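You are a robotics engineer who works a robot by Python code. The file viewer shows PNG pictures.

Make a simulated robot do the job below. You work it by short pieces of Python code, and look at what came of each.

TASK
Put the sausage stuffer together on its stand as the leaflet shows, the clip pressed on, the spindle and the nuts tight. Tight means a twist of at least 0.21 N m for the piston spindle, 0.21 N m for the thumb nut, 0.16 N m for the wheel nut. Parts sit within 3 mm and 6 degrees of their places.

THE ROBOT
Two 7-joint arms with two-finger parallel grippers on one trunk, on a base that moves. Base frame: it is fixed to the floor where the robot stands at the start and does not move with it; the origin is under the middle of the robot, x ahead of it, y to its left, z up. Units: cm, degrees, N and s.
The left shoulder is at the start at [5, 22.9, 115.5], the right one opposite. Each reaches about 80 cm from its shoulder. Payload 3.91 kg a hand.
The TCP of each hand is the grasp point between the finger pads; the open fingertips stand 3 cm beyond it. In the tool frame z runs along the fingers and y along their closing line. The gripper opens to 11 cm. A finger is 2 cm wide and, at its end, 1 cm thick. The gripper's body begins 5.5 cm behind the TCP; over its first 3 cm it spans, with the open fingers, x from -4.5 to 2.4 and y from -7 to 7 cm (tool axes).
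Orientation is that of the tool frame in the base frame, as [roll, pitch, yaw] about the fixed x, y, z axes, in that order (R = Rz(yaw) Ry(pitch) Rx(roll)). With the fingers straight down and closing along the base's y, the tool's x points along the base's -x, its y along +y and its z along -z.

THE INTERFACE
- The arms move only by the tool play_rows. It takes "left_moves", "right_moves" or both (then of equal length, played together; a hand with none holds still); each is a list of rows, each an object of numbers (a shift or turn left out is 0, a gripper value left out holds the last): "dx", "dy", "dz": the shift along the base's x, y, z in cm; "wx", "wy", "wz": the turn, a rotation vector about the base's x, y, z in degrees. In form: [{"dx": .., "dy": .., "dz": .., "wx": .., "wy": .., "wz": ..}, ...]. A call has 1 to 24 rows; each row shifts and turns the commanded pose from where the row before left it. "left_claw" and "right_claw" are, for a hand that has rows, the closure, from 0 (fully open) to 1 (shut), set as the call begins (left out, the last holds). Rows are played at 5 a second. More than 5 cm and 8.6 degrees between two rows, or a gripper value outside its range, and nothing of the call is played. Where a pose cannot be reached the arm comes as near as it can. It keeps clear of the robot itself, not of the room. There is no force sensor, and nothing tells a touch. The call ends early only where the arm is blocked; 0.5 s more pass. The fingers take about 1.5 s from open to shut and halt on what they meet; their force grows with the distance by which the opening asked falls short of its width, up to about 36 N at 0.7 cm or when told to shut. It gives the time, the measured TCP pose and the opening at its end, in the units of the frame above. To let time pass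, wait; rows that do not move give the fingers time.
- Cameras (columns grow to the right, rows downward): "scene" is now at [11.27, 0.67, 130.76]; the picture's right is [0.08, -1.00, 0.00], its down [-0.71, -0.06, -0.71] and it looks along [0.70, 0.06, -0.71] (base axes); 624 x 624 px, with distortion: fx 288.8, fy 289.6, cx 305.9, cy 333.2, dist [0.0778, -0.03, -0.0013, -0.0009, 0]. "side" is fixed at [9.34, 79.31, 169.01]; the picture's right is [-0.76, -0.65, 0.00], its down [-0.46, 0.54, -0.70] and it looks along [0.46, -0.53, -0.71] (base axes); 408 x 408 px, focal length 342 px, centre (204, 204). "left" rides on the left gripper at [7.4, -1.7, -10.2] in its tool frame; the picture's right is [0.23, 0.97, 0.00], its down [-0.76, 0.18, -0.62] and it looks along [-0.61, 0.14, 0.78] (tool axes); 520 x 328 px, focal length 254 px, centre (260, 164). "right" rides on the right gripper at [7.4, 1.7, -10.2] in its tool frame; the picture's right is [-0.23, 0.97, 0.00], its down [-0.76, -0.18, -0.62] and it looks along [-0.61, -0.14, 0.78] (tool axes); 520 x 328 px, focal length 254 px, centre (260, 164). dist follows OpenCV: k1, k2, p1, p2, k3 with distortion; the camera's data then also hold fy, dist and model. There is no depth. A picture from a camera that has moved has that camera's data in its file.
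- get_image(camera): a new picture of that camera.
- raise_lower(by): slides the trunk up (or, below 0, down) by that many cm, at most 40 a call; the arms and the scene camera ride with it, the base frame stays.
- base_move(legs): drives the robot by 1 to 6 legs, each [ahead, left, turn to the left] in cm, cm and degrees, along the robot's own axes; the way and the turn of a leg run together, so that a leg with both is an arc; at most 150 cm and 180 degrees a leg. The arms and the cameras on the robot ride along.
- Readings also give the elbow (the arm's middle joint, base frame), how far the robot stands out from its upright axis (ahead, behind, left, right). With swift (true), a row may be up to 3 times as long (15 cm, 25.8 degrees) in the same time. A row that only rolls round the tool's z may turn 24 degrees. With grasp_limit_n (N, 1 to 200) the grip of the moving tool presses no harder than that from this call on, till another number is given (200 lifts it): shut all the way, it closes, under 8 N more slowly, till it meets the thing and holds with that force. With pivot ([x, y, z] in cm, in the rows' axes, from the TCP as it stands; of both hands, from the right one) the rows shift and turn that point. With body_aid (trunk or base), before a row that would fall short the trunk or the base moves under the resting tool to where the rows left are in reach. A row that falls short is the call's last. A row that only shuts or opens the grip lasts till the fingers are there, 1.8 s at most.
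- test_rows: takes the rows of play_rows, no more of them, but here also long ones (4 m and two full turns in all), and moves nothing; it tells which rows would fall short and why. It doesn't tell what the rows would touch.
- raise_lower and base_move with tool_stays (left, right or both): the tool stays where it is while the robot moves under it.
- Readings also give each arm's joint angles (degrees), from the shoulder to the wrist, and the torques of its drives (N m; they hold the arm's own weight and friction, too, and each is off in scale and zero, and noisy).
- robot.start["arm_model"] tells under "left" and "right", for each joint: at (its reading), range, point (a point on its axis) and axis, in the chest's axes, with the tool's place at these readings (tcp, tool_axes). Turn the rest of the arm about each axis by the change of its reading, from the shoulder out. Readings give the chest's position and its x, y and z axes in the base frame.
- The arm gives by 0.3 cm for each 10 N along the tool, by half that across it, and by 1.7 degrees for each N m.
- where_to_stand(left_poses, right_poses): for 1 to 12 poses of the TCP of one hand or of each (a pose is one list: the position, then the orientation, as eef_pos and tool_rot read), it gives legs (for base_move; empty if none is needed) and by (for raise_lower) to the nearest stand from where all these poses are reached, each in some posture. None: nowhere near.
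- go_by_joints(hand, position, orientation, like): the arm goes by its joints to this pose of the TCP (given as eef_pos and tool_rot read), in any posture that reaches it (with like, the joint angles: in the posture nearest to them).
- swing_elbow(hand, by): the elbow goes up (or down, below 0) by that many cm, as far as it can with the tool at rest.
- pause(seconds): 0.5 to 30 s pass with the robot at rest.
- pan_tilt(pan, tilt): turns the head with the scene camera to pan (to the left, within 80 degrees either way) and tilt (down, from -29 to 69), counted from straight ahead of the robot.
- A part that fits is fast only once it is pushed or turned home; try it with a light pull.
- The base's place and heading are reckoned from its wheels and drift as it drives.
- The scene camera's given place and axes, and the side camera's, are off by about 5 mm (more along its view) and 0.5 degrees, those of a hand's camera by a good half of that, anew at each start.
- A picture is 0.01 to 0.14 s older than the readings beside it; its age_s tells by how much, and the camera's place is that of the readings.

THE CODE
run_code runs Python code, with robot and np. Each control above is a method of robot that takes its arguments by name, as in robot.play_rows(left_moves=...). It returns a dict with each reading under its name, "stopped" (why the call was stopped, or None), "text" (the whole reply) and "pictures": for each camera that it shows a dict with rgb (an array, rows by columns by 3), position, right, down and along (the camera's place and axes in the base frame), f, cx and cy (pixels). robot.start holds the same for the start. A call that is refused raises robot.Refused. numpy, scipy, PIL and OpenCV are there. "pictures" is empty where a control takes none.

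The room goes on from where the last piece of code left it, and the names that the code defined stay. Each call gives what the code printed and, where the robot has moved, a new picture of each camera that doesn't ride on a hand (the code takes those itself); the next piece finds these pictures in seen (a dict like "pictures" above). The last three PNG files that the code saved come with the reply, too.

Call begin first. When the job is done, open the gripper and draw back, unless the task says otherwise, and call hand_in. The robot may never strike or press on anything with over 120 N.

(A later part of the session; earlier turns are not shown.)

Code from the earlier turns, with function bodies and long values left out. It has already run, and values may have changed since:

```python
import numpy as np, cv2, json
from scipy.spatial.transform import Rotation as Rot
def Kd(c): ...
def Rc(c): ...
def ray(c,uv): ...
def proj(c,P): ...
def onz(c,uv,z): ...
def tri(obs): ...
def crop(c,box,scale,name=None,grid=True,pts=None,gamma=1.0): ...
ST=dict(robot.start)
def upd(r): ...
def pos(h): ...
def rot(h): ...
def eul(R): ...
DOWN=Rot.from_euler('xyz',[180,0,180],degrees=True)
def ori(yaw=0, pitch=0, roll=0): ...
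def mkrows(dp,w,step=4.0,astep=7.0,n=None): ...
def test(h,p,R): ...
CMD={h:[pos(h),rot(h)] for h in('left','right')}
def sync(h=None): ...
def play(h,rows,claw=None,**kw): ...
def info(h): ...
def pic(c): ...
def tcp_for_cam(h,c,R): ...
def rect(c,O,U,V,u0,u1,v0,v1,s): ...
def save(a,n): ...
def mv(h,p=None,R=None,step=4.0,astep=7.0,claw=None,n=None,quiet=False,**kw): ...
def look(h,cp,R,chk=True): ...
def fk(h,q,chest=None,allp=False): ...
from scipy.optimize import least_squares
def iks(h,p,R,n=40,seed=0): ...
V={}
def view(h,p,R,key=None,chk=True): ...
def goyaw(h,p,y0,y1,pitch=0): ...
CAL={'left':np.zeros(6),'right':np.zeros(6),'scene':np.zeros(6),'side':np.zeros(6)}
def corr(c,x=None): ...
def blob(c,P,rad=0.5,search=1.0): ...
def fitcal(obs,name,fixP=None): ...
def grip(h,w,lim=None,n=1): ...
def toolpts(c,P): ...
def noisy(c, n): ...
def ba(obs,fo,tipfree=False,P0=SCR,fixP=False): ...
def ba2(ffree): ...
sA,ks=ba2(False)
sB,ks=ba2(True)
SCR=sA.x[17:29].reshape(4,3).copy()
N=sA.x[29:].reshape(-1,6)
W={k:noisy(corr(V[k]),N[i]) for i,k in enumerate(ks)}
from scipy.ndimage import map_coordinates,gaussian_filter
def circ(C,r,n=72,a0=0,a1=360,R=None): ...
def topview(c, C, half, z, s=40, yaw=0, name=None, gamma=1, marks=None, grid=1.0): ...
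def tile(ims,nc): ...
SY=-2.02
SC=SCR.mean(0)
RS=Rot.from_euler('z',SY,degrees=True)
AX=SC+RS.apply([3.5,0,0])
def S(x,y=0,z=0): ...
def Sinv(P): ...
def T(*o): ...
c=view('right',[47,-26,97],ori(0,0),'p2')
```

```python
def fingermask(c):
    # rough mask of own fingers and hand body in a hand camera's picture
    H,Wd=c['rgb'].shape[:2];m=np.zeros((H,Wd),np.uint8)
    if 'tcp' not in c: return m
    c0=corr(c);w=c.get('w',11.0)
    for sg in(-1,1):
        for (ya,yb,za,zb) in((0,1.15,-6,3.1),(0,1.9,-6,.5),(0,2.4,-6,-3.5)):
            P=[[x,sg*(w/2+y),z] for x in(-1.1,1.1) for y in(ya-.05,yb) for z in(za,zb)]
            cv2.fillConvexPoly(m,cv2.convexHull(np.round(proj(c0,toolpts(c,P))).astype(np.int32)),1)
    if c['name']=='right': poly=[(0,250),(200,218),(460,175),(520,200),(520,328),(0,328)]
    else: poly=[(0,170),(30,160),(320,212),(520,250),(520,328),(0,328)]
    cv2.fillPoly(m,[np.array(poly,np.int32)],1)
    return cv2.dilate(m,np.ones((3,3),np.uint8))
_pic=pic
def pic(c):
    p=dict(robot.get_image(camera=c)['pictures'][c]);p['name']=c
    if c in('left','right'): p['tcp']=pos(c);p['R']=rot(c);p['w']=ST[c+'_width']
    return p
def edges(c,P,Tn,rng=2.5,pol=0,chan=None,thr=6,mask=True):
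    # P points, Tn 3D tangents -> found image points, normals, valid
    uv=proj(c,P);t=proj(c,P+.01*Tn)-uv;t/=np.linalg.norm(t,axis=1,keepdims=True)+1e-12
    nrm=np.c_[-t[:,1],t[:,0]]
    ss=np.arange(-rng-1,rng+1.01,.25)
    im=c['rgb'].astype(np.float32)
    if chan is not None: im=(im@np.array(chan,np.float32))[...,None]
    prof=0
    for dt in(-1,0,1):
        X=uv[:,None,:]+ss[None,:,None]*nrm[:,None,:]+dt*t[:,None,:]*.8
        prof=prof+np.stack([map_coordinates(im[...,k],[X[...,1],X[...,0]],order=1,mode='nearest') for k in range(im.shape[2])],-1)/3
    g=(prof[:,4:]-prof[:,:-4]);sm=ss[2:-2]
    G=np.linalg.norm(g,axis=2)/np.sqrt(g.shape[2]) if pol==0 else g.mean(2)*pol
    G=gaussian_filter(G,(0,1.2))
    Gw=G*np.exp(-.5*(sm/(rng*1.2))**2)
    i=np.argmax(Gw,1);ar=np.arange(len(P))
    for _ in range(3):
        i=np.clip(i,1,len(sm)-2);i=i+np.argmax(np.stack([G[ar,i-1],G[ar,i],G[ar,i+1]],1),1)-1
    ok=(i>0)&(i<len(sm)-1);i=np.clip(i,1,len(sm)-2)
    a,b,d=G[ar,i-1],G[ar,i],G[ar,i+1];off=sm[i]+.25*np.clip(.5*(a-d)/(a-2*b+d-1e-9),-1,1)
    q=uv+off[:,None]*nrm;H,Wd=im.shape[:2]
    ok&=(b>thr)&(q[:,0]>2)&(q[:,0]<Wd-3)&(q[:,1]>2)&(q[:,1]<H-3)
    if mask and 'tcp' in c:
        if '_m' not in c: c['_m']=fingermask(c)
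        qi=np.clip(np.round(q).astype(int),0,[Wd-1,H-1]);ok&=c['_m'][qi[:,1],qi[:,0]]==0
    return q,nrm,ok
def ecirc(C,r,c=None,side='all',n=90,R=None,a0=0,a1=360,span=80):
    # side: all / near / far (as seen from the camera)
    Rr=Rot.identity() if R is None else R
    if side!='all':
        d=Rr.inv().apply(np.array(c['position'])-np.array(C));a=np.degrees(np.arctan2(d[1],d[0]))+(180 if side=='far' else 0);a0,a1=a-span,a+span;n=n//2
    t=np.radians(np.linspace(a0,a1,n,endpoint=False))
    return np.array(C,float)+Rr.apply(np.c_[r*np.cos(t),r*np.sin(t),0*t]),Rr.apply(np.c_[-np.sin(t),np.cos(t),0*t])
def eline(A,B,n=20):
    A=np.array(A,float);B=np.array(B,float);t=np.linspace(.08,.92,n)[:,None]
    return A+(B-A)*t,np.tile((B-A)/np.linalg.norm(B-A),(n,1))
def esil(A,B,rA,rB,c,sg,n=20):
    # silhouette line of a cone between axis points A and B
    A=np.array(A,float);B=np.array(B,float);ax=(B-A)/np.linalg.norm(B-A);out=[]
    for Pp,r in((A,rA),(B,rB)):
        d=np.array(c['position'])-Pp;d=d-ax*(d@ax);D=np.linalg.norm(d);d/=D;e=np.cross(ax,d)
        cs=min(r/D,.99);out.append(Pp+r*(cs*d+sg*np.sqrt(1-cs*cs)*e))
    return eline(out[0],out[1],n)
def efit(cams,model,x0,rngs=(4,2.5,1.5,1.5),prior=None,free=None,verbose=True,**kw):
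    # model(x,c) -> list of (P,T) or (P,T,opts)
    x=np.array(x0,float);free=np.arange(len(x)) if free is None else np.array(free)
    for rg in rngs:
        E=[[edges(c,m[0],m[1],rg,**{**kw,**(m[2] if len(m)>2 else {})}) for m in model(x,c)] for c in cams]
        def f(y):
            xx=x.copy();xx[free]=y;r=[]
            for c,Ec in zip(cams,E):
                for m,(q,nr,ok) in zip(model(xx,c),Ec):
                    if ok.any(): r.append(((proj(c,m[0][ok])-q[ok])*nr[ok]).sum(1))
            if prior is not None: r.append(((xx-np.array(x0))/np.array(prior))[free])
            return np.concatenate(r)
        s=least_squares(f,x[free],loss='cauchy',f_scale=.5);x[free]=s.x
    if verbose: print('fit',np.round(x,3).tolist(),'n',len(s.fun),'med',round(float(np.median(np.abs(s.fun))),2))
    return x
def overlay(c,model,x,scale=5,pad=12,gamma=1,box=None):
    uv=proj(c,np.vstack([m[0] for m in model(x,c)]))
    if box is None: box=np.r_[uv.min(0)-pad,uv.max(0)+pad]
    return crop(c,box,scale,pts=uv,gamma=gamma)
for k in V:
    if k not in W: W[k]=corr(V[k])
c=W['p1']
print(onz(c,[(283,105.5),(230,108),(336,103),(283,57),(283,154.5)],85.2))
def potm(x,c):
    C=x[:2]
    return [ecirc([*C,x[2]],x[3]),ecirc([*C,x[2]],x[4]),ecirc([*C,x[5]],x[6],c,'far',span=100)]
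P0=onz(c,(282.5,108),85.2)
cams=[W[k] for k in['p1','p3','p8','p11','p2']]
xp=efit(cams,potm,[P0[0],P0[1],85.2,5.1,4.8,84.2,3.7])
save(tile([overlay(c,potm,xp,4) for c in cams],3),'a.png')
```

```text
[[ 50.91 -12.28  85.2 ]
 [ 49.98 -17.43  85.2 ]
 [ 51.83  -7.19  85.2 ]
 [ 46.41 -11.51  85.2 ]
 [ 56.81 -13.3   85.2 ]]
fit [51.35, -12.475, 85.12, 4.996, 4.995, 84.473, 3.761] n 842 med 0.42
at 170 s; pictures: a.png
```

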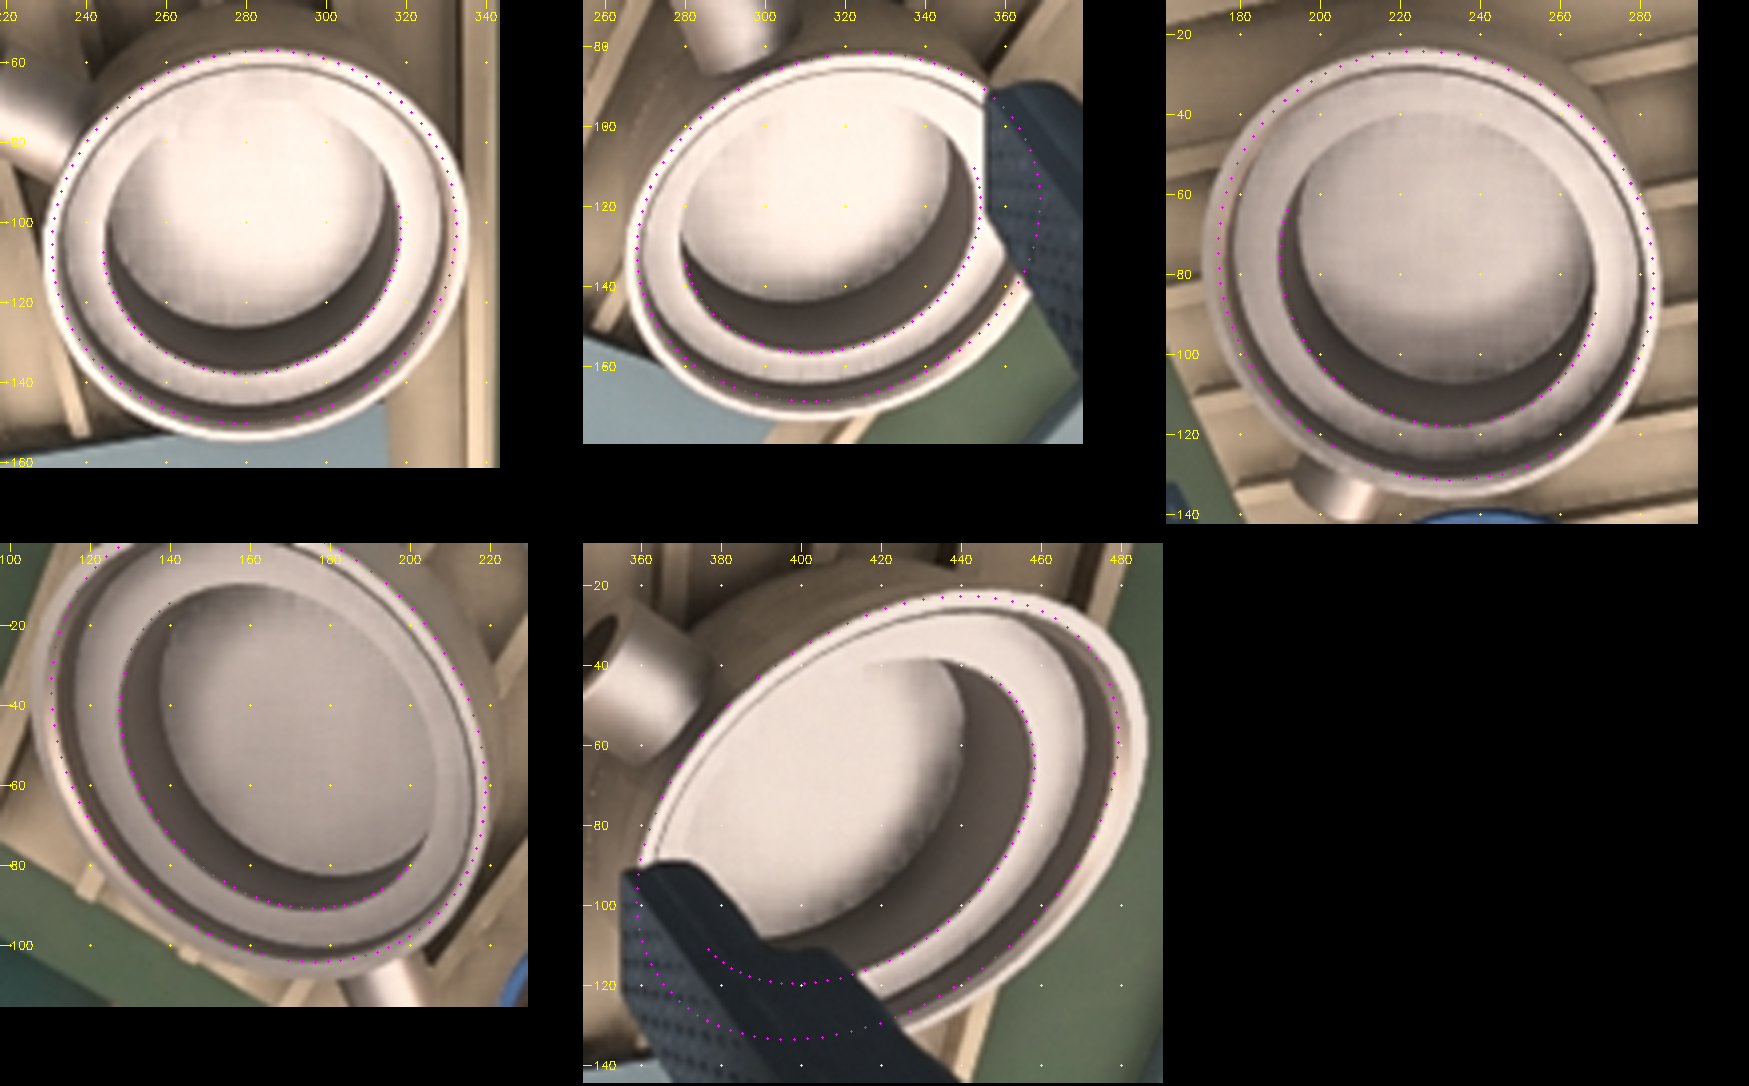

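```python
def potm(x,c):
    C=x[:2]
    return [(*ecirc([*C,x[2]],x[3]),{'pol':-1}),(*ecirc([*C,x[2]],x[4],c,'far',span=100),{'pol':1}),(*ecirc([*C,x[5]],x[6],c,'far',span=70),{'pol':1}),(*ecirc([*C,x[5]],x[7],c,'far',span=70),{'pol':-1}),(*ecirc([*C,x[8]],x[6],c,'far',span=50),{'pol':-1})]
xp=efit(cams,potm,[51.35,-12.47,85.5,5.15,4.85,84.47,3.76,4.8,82.0],rngs=(3,2,1.5))
ims=[overlay(c,potm,xp,4) for c in cams[:3]]
RED=[1,-.5,-.5];BLUE=[-1,0,1]
def ringm(chan):
    def m(x,c):
        C=x[:2]
        return [(*ecirc([*C,x[2]],x[3],c,'far',span=90),{'pol':-1,'chan':chan}),(*ecirc([*C,x[2]],x[4],c,'near',span=90),{'pol':1,'chan':chan}),(*ecirc([*C,x[5]],x[3],c,'near',span=70),{'pol':-1,'chan':chan}),(*ecirc([*C,x[5]],x[4],c,'far',span=70),{'pol':1,'chan':chan})]
    return m
p=onz(W['p2'],(270,74),81.2);cs=[W[k] for k in['p1','p2','p3','p4','p7','p8','p9','p11']]
xo=efit(cs,ringm(BLUE),[p[0],p[1],81.3,4.75,4.3,81.0],rngs=(5,3,2,1.5));ims+=[overlay(c,ringm(BLUE),xo,4) for c in cs[1:3]]
p=onz(W['p4'],(174,62),81.5);cs=[W[k] for k in['p2','p4','p7','p9','p10','p11']]
xs=efit(cs,ringm(RED),[p[0],p[1],81.6,4.3,3.1,81.0],rngs=(5,3,2,1.5));ims+=[overlay(c,ringm(RED),xs,4) for c in cs[1:2]]
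save(tile(ims,3),'a.png')
```

```text
fit [51.311, -12.491, 85.754, 5.159, 4.86, 84.485, 3.773, 4.782, 81.884] n 1075 med 0.22
fit [48.875, -25.156, 81.766, 4.663, 4.3, 81.476] n 1216 med 0.39
fit [48.415, -37.921, 81.939, 4.301, 3.002, 81.889] n 1024 med 0.52
at 170 s; pictures: a.png
```

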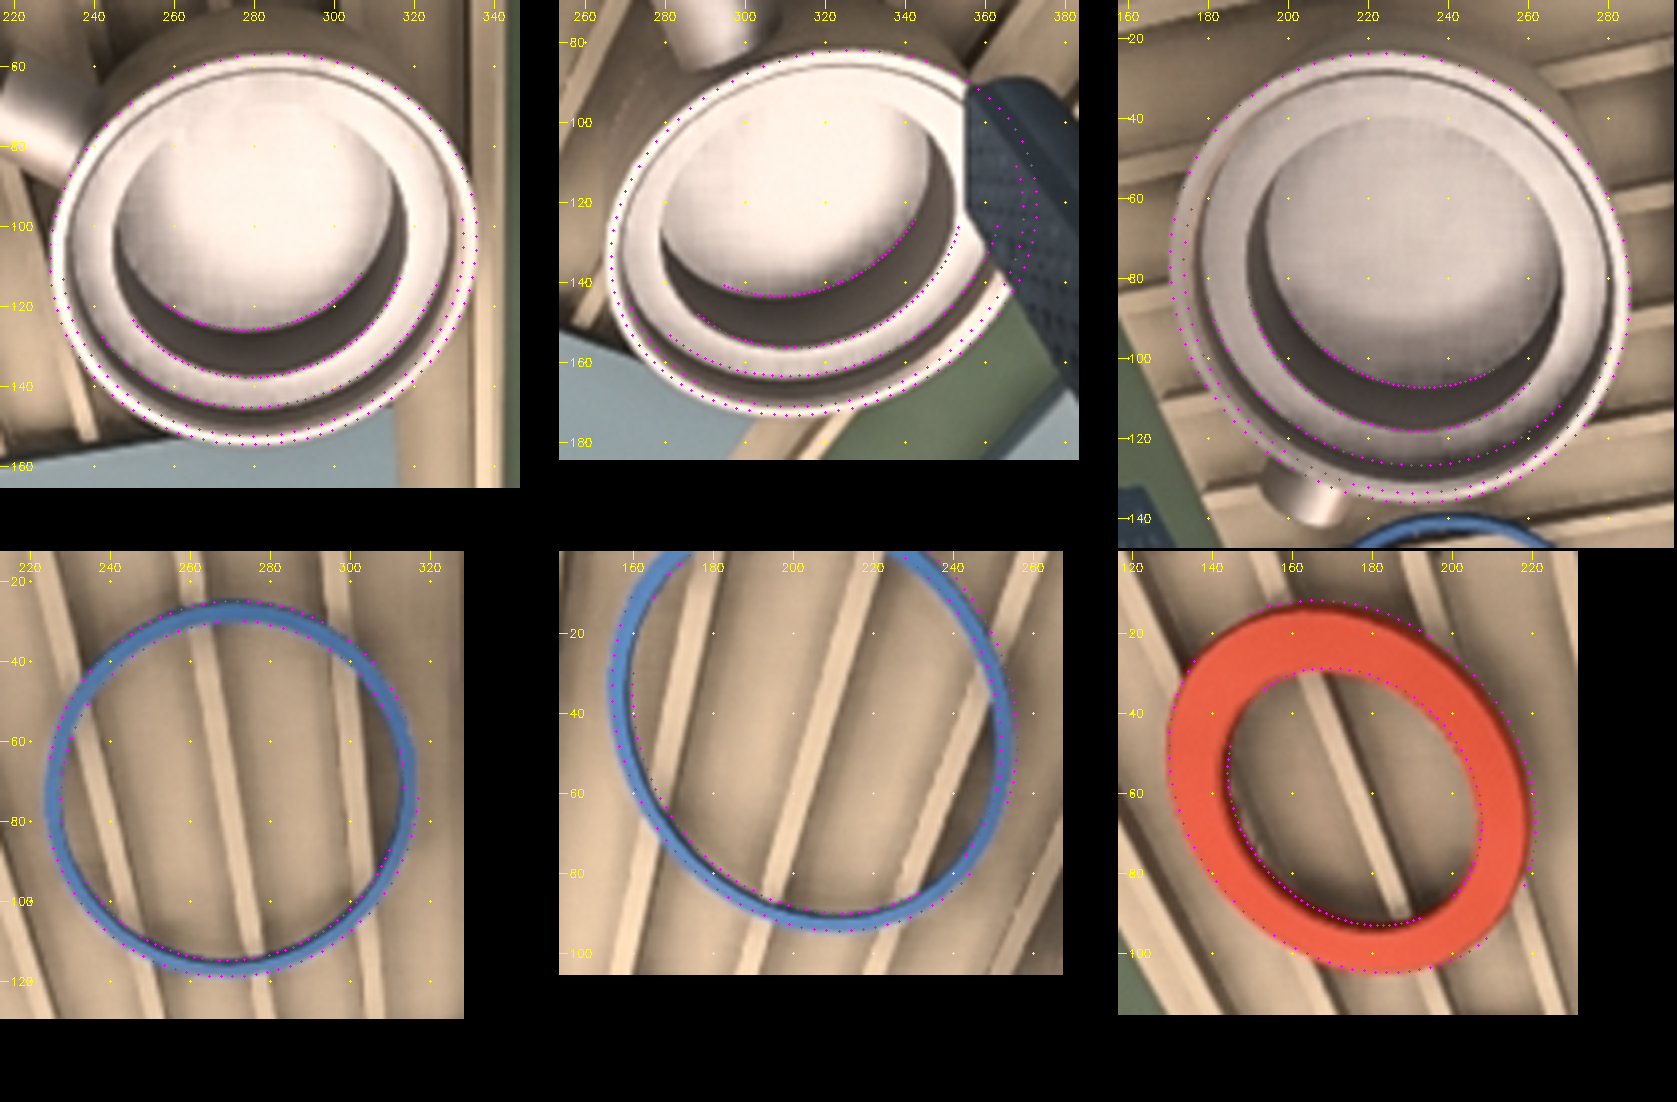

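```python
c=pic('scene');V['sc0']=c
print([blob(c,SCR[j],search=1.5) for j in range(4)])
mv('right',[52,-8,112],ori())
mv('right',[62,11,112],ori())
HV=[]
y0=0
for y in(0,-90,-180):
    goyaw('right',[62,11,112],y0,y);y0=y;upd(robot.pause(seconds=.5));c=pic('scene');c['hp']=(pos('right'),rot('right'));HV.append(c)
goyaw('right',[52,-10,112],y0,0)
def boxpts(x0,x1,y0,y1,z0,z1,n=12):
    P=[];t=np.linspace(0,1,n)
    for a in(x0,x1):
        for b in(y0,y1): P+=[[a,b,z0+(z1-z0)*u] for u in t]
        for b in(z0,z1): P+=[[a,y0+(y1-y0)*u,b] for u in t]
    for a in(y0,y1):
        for b in(z0,z1): P+=[[x0+(x1-x0)*u,a,b] for u in t]
    return np.array(P)
ims=[]
for c in HV:
    p,R=c['hp'];P=np.vstack([boxpts(-4.5,2.4,-7,7,-8.5,-5.5),[[7.4,1.7,-10.2]],[[0,0,-z] for z in range(-3,20)]])
    ims.append(crop(c,(210,70,450,340),2.5,pts=proj(c,p+R.apply(P)),gamma=.6))
save(tile(ims,3),'a.png')
```

```text
[(array([259.29, 473.78]), np.float64(1.162083490333327), np.float64(0.942226503156383)), (array([364.81, 487.73]), np.float64(1.1347046651439412), np.float64(1.030072161653446)), (array([363.91, 399.06]), np.float64(1.1540820116326953), np.float64(0.30770732337594986)), None]
ERR right [ 0.15  0.23 -0.06] [-0.1  0.1 -0.4]
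at 189 s; pictures: scene, side, a.png
```

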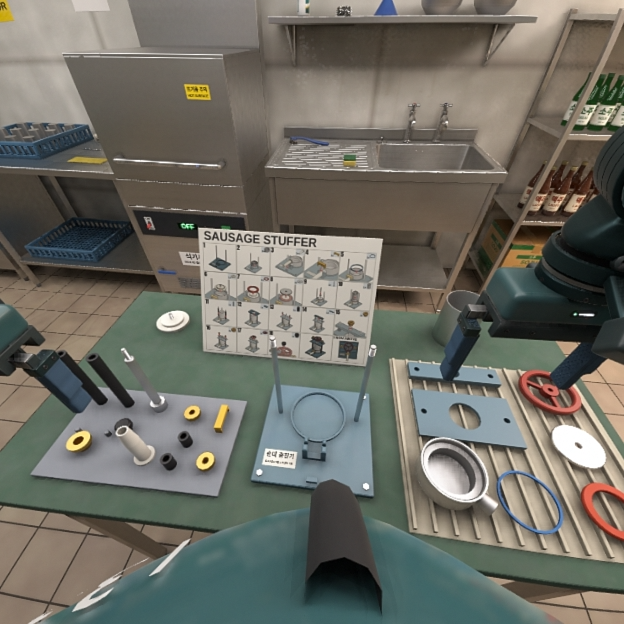

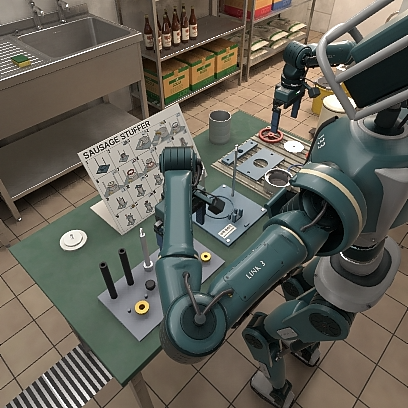

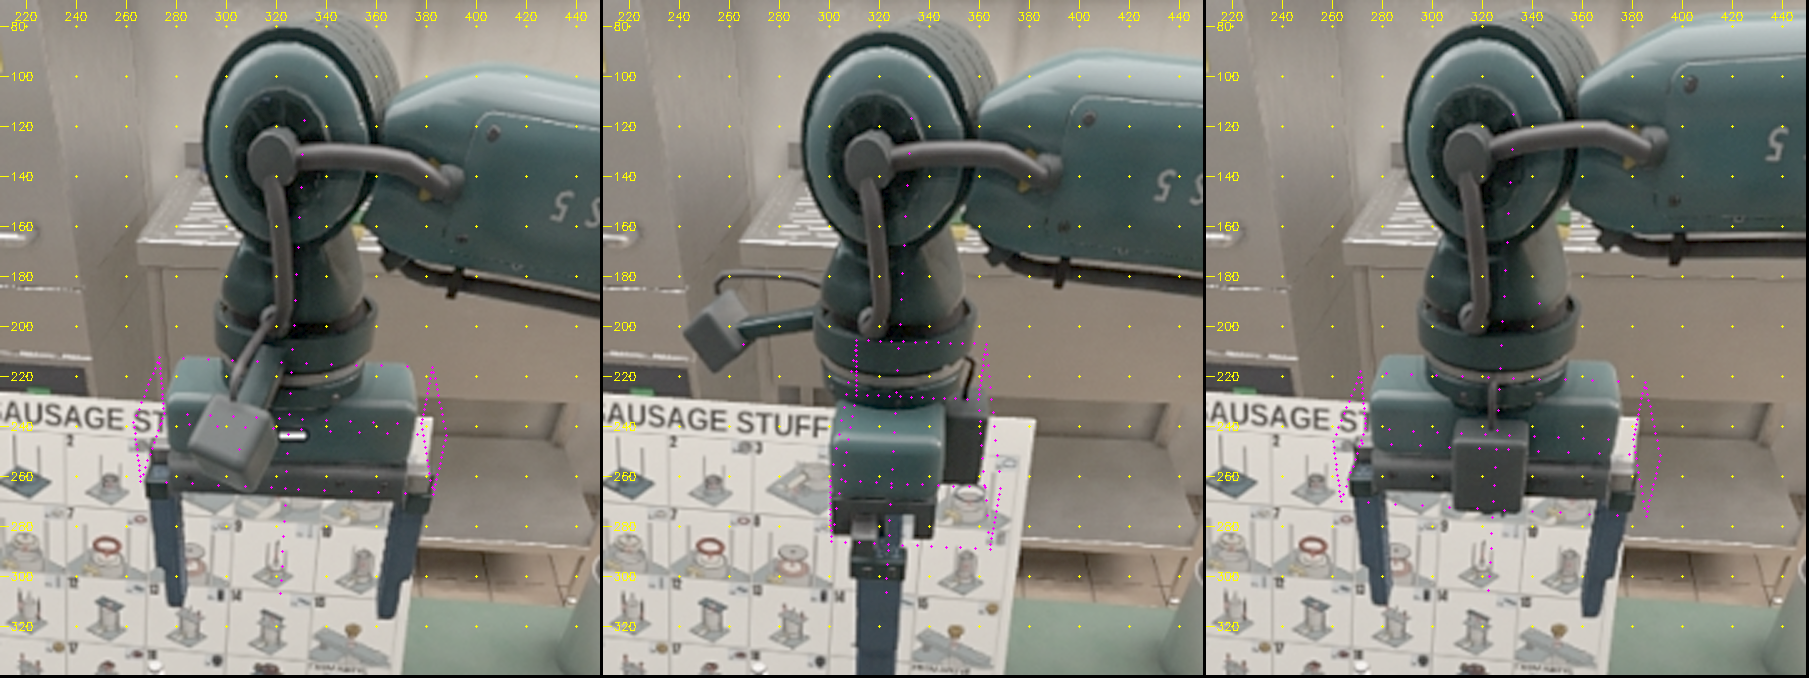

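```python
def rodm(x,c):
    out=[]
    for i in(0,1):
        A=[x[2*i],x[2*i+1],82.5];B=[x[2*i],x[2*i+1],101]
        out+=[esil(A,B,x[4],x[4],c,sg,40) for sg in(-1,1)]
    return out
cs=[W[k] for k in['s1','s3']+[f'sy{i}' for i in range(8)]+[f'ly{i}' for i in range(8)]]
xr=efit(cs,rodm,[*S(0,7.9)[:2],*S(0,-7.9)[:2],.45]);print(Sinv([*xr[:2],0]),Sinv([*xr[2:4],0]))
def topm(x,c): return [ecirc([*x[0:2],x[4]],x[5],c,'far',n=30,span=90),ecirc([*x[2:4],x[4]],x[5],c,'far',n=30,span=90)]
cs2=[W[k] for k in['sy3','sy4','sy6','sy7','ly3','ly4','ly6','ly7']]
xt=efit(cs2,topm,[*xr[:4],103.4,.45],rngs=(5,3,2,1.5))
def sring(x,c): return [(*ecirc([*x[:2],x[2]],x[3],c,'far',span=60),{'pol':1}),(*ecirc([*x[:2],81.2],x[3],c,'far',span=50),{'pol':-1})]
xg=efit(cs,sring,[*AX[:2],81.7,5.3],rngs=(2,1.5,1));print(Sinv([*xg[:2],0]))
ims=[]
for k in['sy3','sy4','sy6','sy7']:
    c=W[k];u=[proj(c,[*xt[2*i:2*i+2],xt[4]]) for i in(0,1)];u=min(u,key=lambda u:np.linalg.norm(u-[260,80]))
    ims.append(overlay(c,topm,xt,8,box=np.r_[u-22,u+22]))
save(tile(ims,4),'a.png')
def spm(x,c):
    a=np.radians(x[0]);d=np.array([np.cos(a),np.sin(a),0]);C=np.array([xp[0],xp[1],x[1]])
    Rr=Rot.from_euler('z',a)*Rot.from_euler('y',90,degrees=True)
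    return [esil(C+d*5.3,C+d*x[2],x[3],x[3],c,sg,12) for sg in(-1,1)]+[ecirc(C+d*x[2],x[3],R=Rr,n=30,a0=100,a1=260)]
cs=[W[k] for k in['p1','p2','p3','p8','p11']]
print(T(('p2',(347.3,37.5)),('p3',(289,58))))
x=[-133,83.2,7.4,1.2]
save(tile([overlay(c,spm,x,7) for c in cs],3),'b.png')
```

```text
fit [61.59, 18.89, 61.006, 2.906, 0.474] n 1768 med 0.24
[-0.01  8.    0.  ] [-0.03 -7.99  0.  ]
fit [61.532, 18.919, 61.055, 2.984, 103.641, 0.432] n 105 med 0.25
fit [61.342, 10.887, 81.983, 5.227] n 1606 med 0.16
[ 0.02 -0.01  0.  ]
(array([ 46.91, -17.48,  81.51]), [0.1, 0.1])
at 189 s; pictures: a.png, b.png
```

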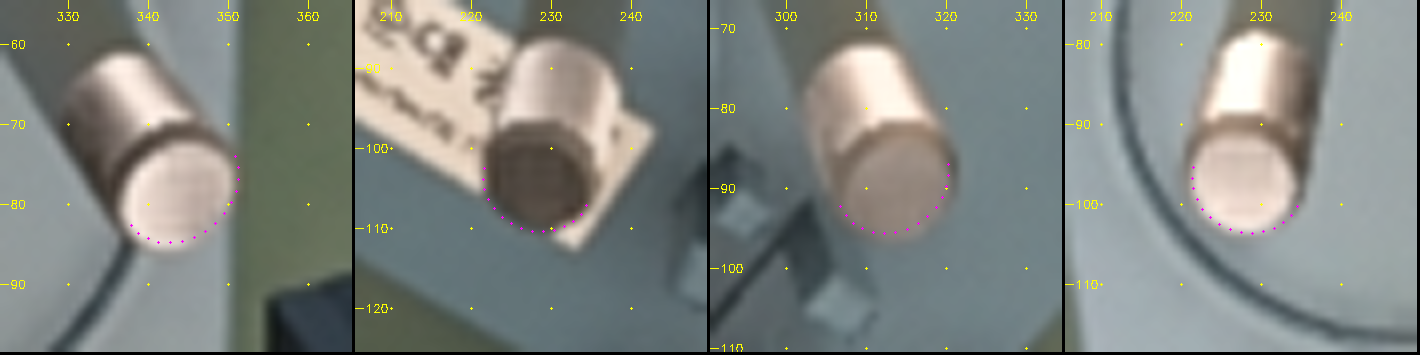

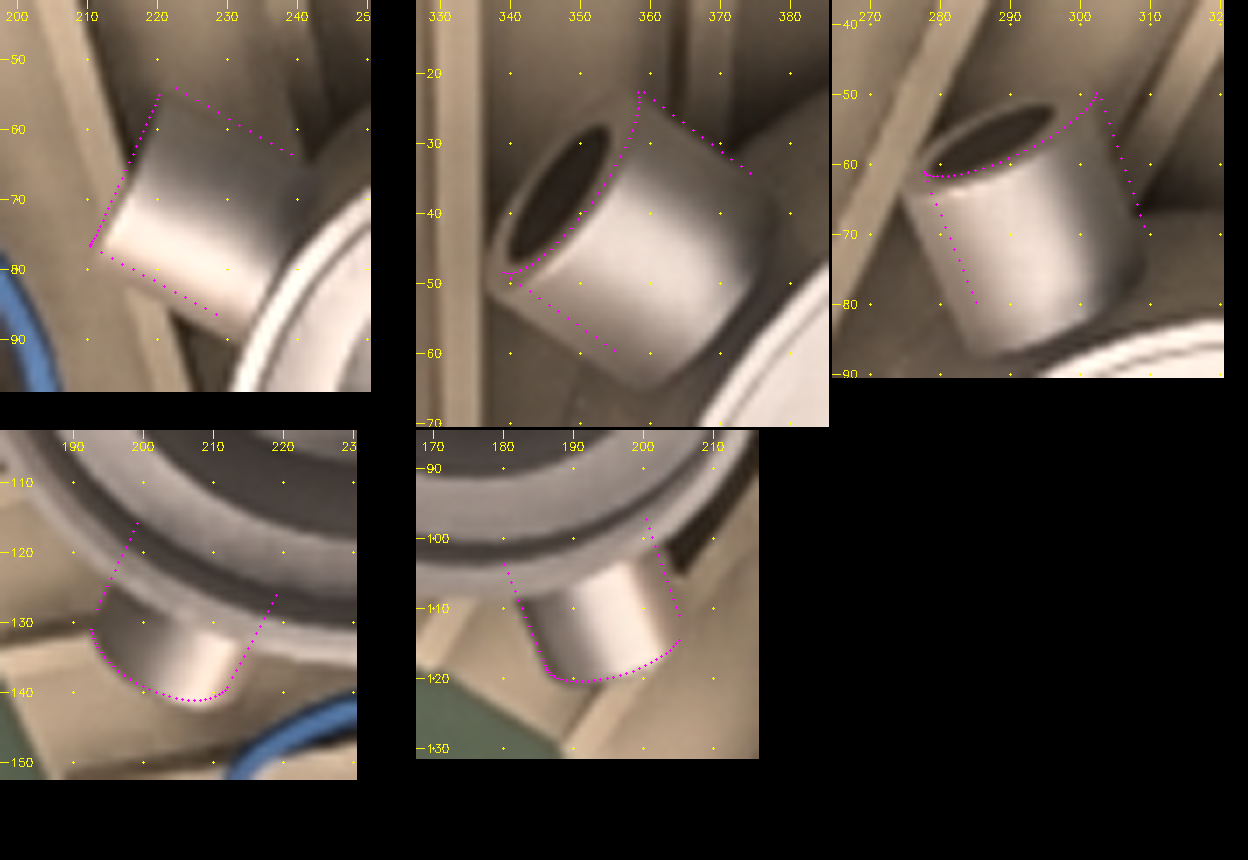

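```python
xsp=efit(cs,spm,[-132,83.4,7.3,1.22],rngs=(3,2,1.5))
RODS=[S(0,8),S(0,-8)];RODTOP=103.65
def segd(a,b,c,d):
    t=np.linspace(0,1,40)[:,None];P=a+(b-a)*t;Q=c+(d-c)*t
    return np.linalg.norm(P[:,None]-Q[None],axis=2).min()
def armclear(h):
    P,Tt,pts=fk(h,ST[h+'_joint angles'],allp=True)
    return [round(min(segd(pts[3],pts[5],r+[0,0,81],r+[0,0,RODTOP]),segd(pts[1],pts[3],r+[0,0,81],r+[0,0,RODTOP])-1)-.5,1) for r in RODS]
yawp=xsp[0]+180
c=view('right',[xp[0],xp[1],93],ori(yawp),'p12');info('right');c=corr(c)
def potfull(x,c):
    # x: cx,cy,ztop,spout angle
    C=x[:2];z=x[2];a=np.radians(x[3]);d=np.array([np.cos(a),np.sin(a),0]);Cs=np.array([*C,z-(xp[2]-xsp[1])])
    return [(*ecirc([*C,z],5.16),{'pol':-1}),(*ecirc([*C,z],4.85,c,'far',span=100),{'pol':1}),(*ecirc([*C,z-1.27],3.77,c,'far',span=70),{'pol':1}),(*ecirc([*C,z-1.27],4.79,c,'far',span=70),{'pol':-1})]+[esil(Cs+d*5.4,Cs+d*xsp[2],xsp[3],xsp[3],c,sg,12) for sg in(-1,1)]
x=efit([c],potfull,[xp[0],xp[1],xp[2],xsp[0]],rngs=(3,2,1.5))
save(overlay(c,potfull,x,4,pad=50),'a.png')
```

```text
fit [-131.765, 83.256, 7.324, 1.311] n 210 med 0.43
right [ 51.43 -12.37  93.08] [-180.    0. -132.] w 11.0 q [78.4, 62.0, -97.8, 128.8, -105.8, 79.6, -158.9] tq [12.29, 2.11, 3.55, 1.45, 0.08, 0.11, 0.1]
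fit [51.394, -12.497, 85.791, -132.13] n 228 med 0.1
at 191 s; pictures: scene, side, a.png
```

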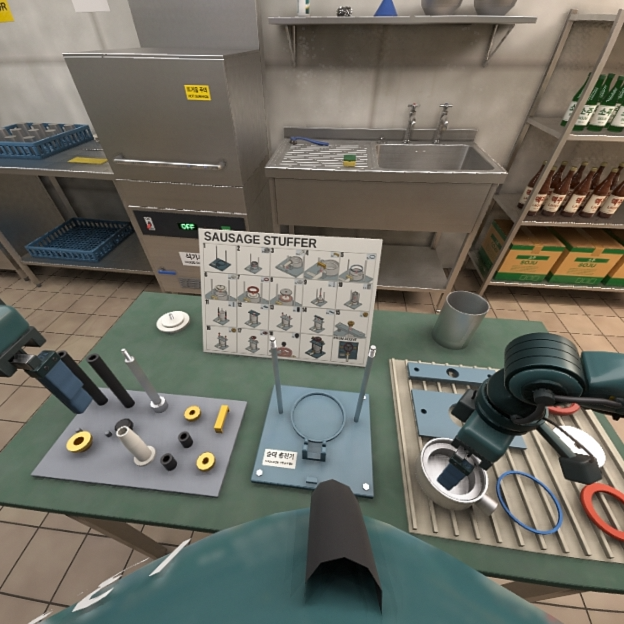

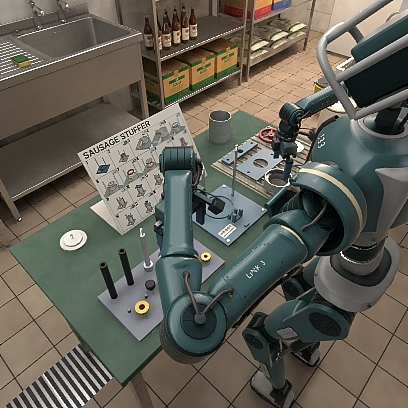

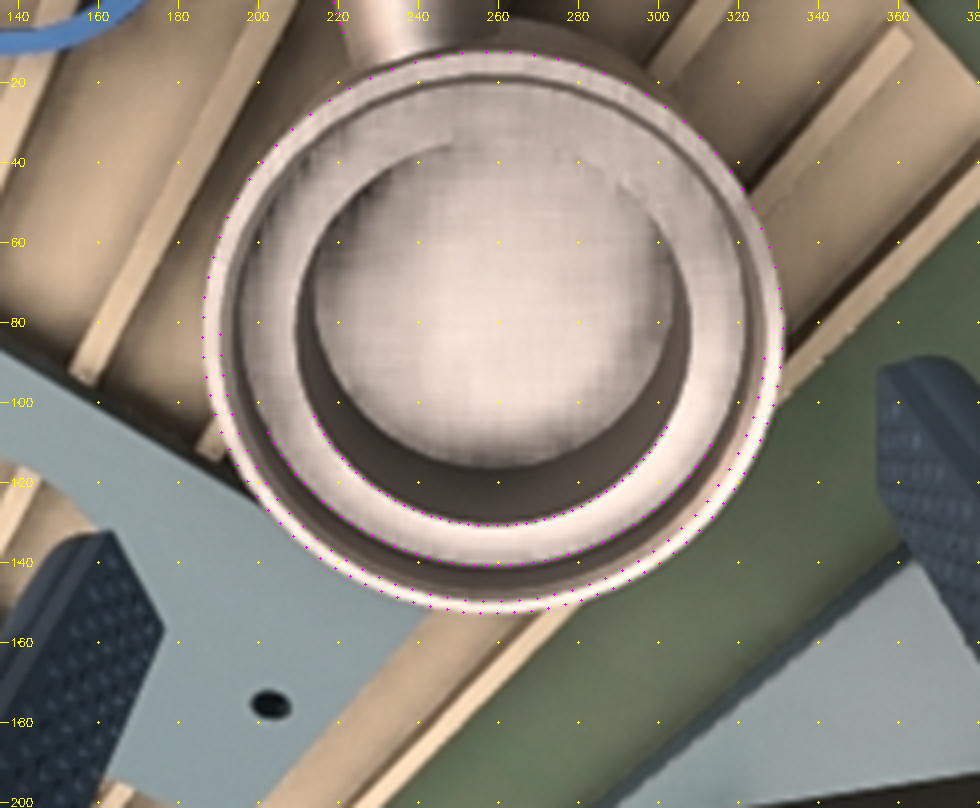

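```python
def fine(h,p,R=None,tol=.07,atol=.3,it=2,**kw):
    # go to a pose and trim the command by the measured error (free air only)
    p=np.array(p,float);R=CMD[h][1] if R is None else R
    mv(h,p,R,quiet=True,**kw)
    for i in range(it):
        upd(robot.pause(seconds=.5))
        e=p-pos(h);ea=(R*rot(h).inv()).as_rotvec(degrees=True)
        if np.abs(e).max()<tol and np.abs(ea).max()<atol: break
        if np.linalg.norm(e)>1: print('big error',e);break
        mv(h,CMD[h][0]+.8*e,Rot.from_rotvec(.6*ea,degrees=True)*CMD[h][1],quiet=True)
    return pos(h)-p
def rel(h,d,**kw): return mv(h,CMD[h][0]+np.array(d,float),CMD[h][1],quiet=True,**kw)
def intool(c,P): return c['R'].inv().apply(np.array(P)-c['tcp'])
def shot(h,key=None,wait=.5):
    if wait: upd(robot.pause(seconds=wait))
    c=corr(pic(h))
    if key: W[key]=c
    return c
Rp=ori(48.05)
print(fine('right',[51.35,-12.49,89.6],Rp))
c=shot('right');x=efit([c],potfull,[51.35,-12.49,85.76,-132],rngs=(3,2,1.5),free=[0,1,2]);print(intool(c,x[:3]))
rel('right',[0,0,-3.3],step=1);info('right')
print(grip('right',0,lim=30,n=2));info('right')
c=shot('right');x=efit([c],potfull,[51.35,-12.49,85.76,-132],rngs=(3,2,1.5),free=[0,1,2]);print(intool(c,x[:3]))
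rel('right',[0,0,5],step=1.5)
c=shot('right');x=efit([c],potfull,[51.35,-12.49,90.76,-132],rngs=(3,2,1.5),free=[0,1,2]);print(intool(c,x[:3]));info('right')
save(overlay(c,potfull,x,3,pad=50),'a.png')
```

```text
[ 0.03 -0.02  0.02]
fit [51.417, -12.404, 85.876, -132.0] n 230 med 0.09
[-0.1   0.06  3.74]
right [ 51.34 -12.53  86.22] [-179.9   -0.1 -132.1] w 11.0 q [70.3, 58.9, -101.8, 122.8, -115.1, 72.3, -158.6] tq [12.57, 2.83, 3.49, 2.9, 0.08, 0.11, 0.05]
10.4
right [ 51.32 -12.52  86.23] [-179.9   -0.1 -132.1] w 10.4 q [70.3, 58.9, -101.8, 122.8, -115.1, 72.3, -158.6] tq [12.4, 2.41, 3.3, 2.74, -0.04, 0.04, 0.09]
fit [51.393, -12.6, 85.823, -132.0] n 176 med 0.11
[ 0.01 -0.11  0.41]
fit [51.524, -12.377, 90.905, -132.0] n 176 med 0.12
[-0.06 -0.03  0.54]
right [ 51.46 -12.4   91.45] [-179.9    0.  -132.1] w 10.4 q [75.5, 61.3, -97.9, 127.7, -108.4, 78.3, -158.8] tq [14.7, 2.61, 4.67, 2.74, 0.13, 0.17, 0.03]
at 199 s; pictures: scene, side, a.png
```

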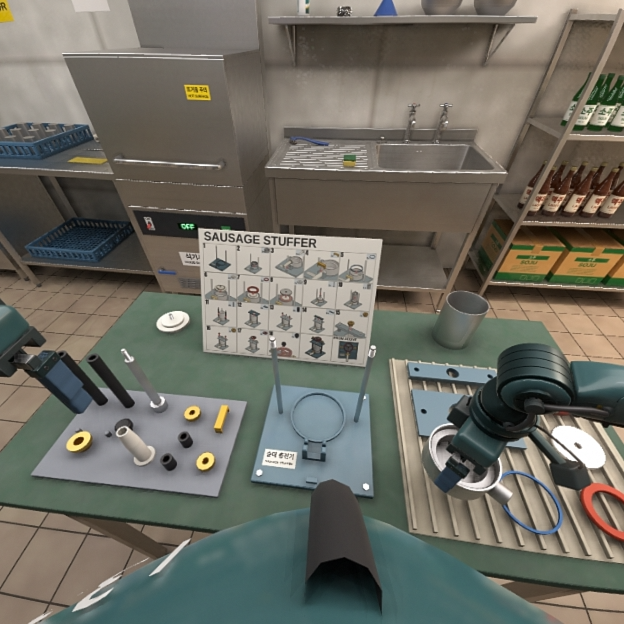

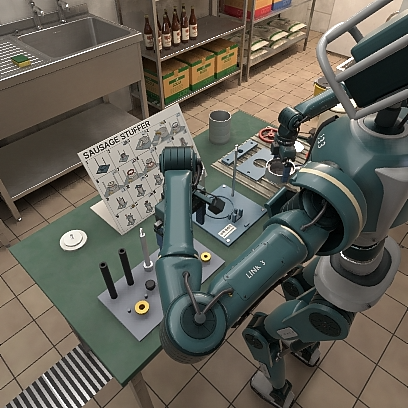

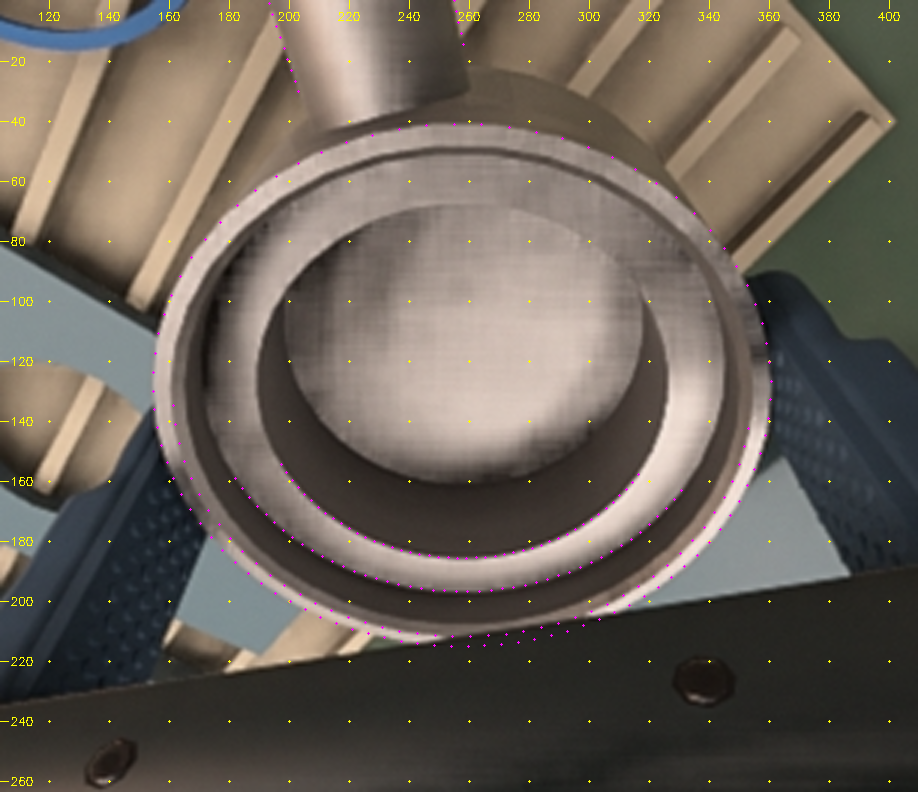

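```python
mv('right',[51,-12,97],Rp,step=2,quiet=True)
mv('right',[49,0,97],ori(20),step=2,astep=5,quiet=True)
RSd=ori(SY)
print(fine('right',S(-11,0,95),RSd,step=2,astep=5));print(armclear('right'))
c1=shot('right')
print(fine('right',S(0,0,93),RSd,step=1));print(armclear('right'));info('right')
c2=shot('right')
def standpts():
    P=[circ(S(0,0,81.9),5.3,60),circ(S(0,8,81.2),.5,10),circ(S(0,-8,81.2),.5,10),SCR]
    for sg in(-1,1):
        for (xa,xb,ya,yb,z) in((-9.15,-8.05,1.3,2.15,84.75),(-6.95,-6.2,1.35,2.1,83.7)):
            P.append(np.array([S(x,sg*y,z) for x in(xa,xb) for y in(ya,yb)]))
    return np.vstack(P)
save(tile([crop(c,(60,0,460,220),3,pts=proj(c,standpts())) for c in(c1,c2)],1),'a.png')
```

```text
[-0.03 -0.05 -0.13]
[np.float64(16.5), np.float64(13.9)]
[-0.07 -0.08  0.14]
[np.float64(11.1), np.float64(8.7)]
right [61.25 10.81 93.14] [179.9  -0.4 177.9] w 10.4 q [77.8, 13.4, -91.6, 90.1, -101.6, 85.6, -100.3] tq [22.34, -1.01, 5.77, 1.22, 0.16, 0.11, -0.04]
at 212 s; pictures: scene, side, a.png
```

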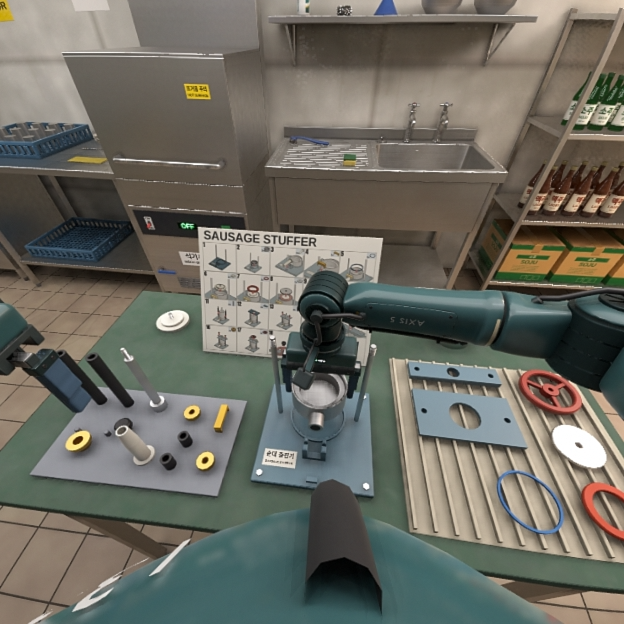

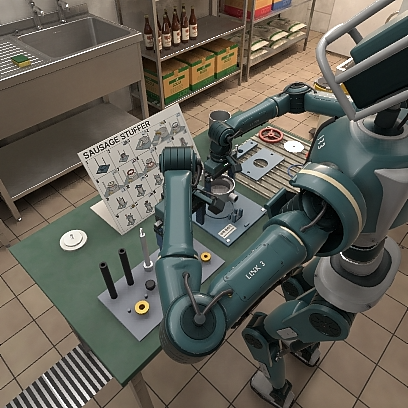

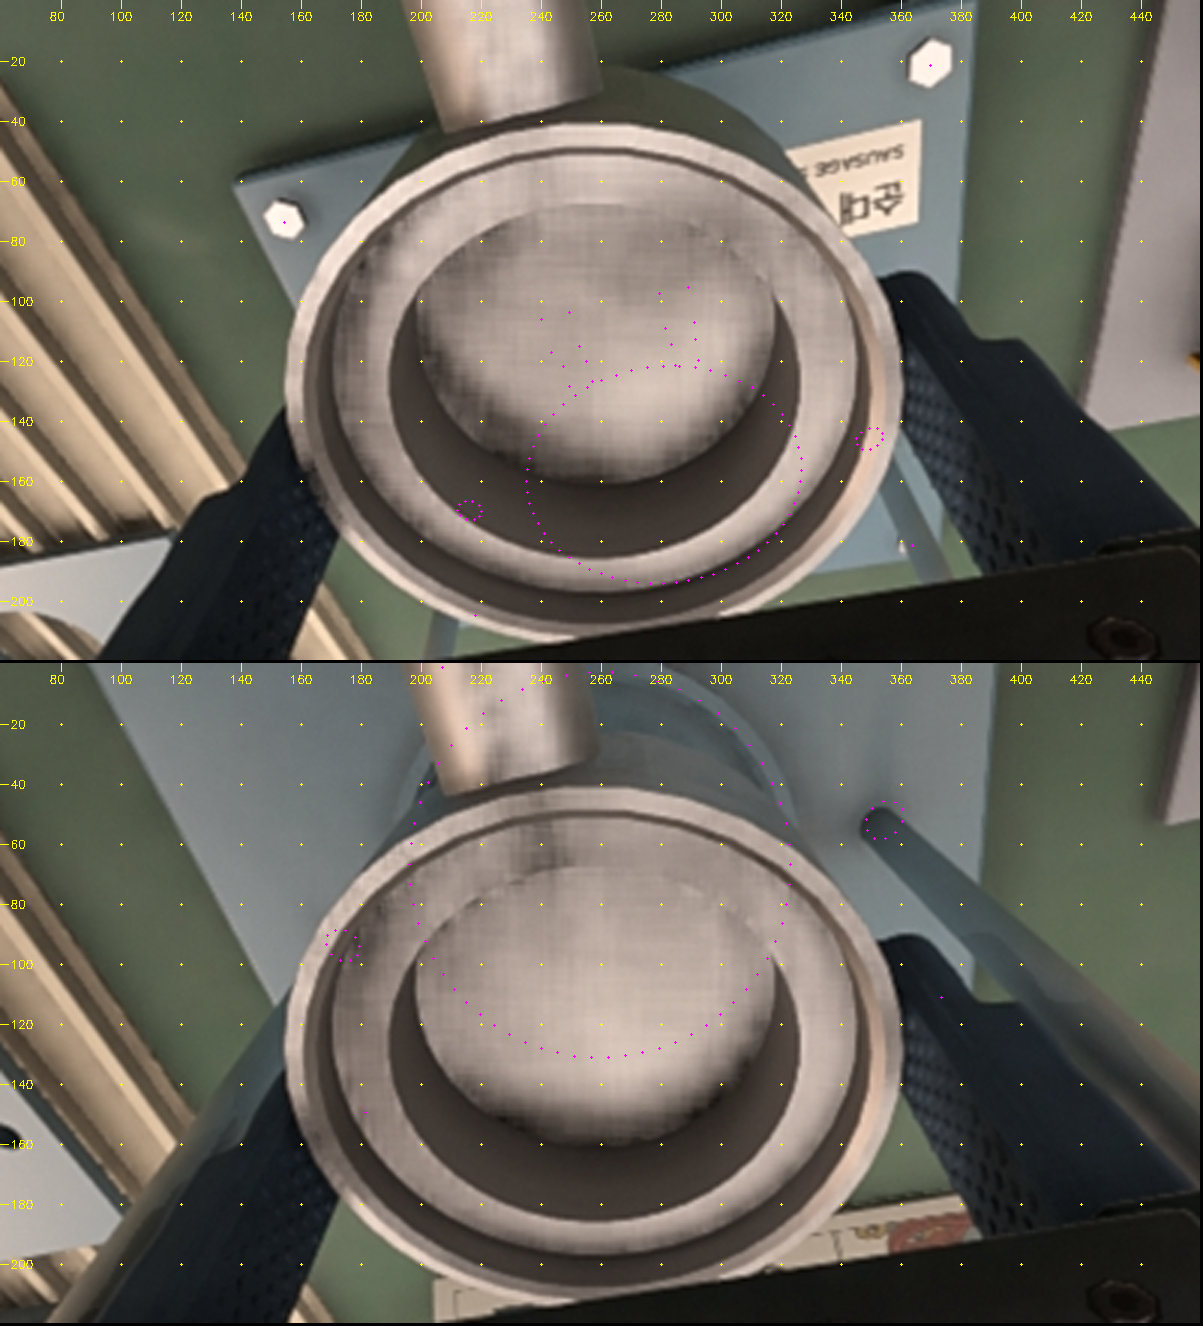

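```python
print(ST['right_elbow'])
r=upd(robot.swing_elbow(hand='right',by=12));print(r['text']);print(armclear('right'))
```

```text
[52.79, -17.97, 114.8]
t: 213.8
left_eef_pos: [46.03, 43.84, 109.73]
left_tool_rot: [-179.9, 0.3, 179.9]
left_width: 11.02
left_joint angles: [114.0, 90.0, -97.0, 135.9, -77.7, 101.5, -133.3]
left_joint torques: [5.5, -3.64, 5.28, -1.14, 0.01, -0.04, -0.05]
left_elbow: [24.31, 63.95, 121.97]
right_eef_pos: [61.25, 10.85, 93.24]
right_tool_rot: [-179.6, -0.2, 178.0]
right_width: 10.4
right_joint angles: [102.4, 5.1, -123.3, 89.7, -75.2, 59.0, -101.0]
right_joint torques: [21.97, 2.19, 4.6, -2.01, 0.12, 0.14, -0.03]
right_elbow: [53.72, -13.8, 127.16]
trunk travel left (down, up): [-43.6, 6.7]
robot x, y, heading: [17.71, 9.99, 0.4]
stands out: [47.9, 29.5, 60.2, 30.3]
chest position: [17.9, 10.05, 121.77]
chest axes: [[1.0, 0.0054, -0.0002], [-0.0054, 1.0, -0.0002], [0.0002, 0.0002, 1.0]]
head pan, tilt: [4.6, 45.1]
[np.float64(11.1), np.float64(11.1)]
at 214 s; pictures: scene, side
```

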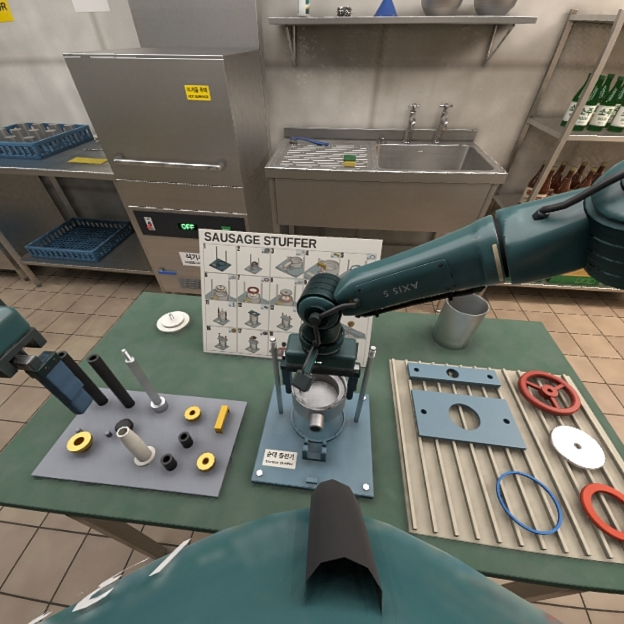

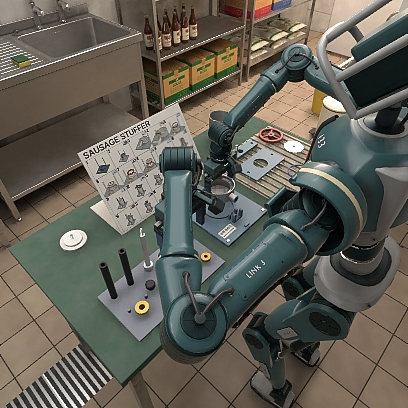

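```python
print(fine('right',S(0,0,90),RSd,step=1));print(armclear('right'))
print(fine('right',S(-0.03,0,87.6),RSd,step=.8));print(armclear('right'));info('right')
c=shot('right');c2=pic('scene');c2['name']='scene'
def potm_tool(x,c):
    Rr=c['R']*DOWN.inv()
    C=toolpts(c,x[:3]);up=Rr.apply([0,0,1])
    return [(*ecirc(C,5.2,R=Rr),{'pol':-1}),(*ecirc(C,4.87,c,'far',span=100,R=Rr),{'pol':1}),(*ecirc(C-1.27*up,3.79,c,'far',span=70,R=Rr),{'pol':1})]
x=efit([c],potm_tool,[0,0,.5]);print(Sinv(toolpts(c,x)))
crop(c,(60,0,460,220),3,'a.png',pts=proj(c,standpts()))
crop(c2,(270,380,370,480),8,'b.png')
```

```text
[ 0.04 -0.15  0.03]
[np.float64(9.3), np.float64(8.4)]
[ 0.04 -0.14 -0.1 ]
[np.float64(8.1), np.float64(6.7)]
right [61.33 10.76 87.5 ] [179.9  -0.1 178. ] w 10.4 q [96.1, 3.1, -126.9, 85.6, -79.0, 54.3, -100.8] tq [21.64, 0.77, 3.99, -1.56, 0.0, -0.04, 0.09]
fit [0.047, -0.097, 0.566] n 115 med 0.11
[-0.04 -0.23 86.92]
at 221 s; pictures: scene, side, a.png, b.png
```

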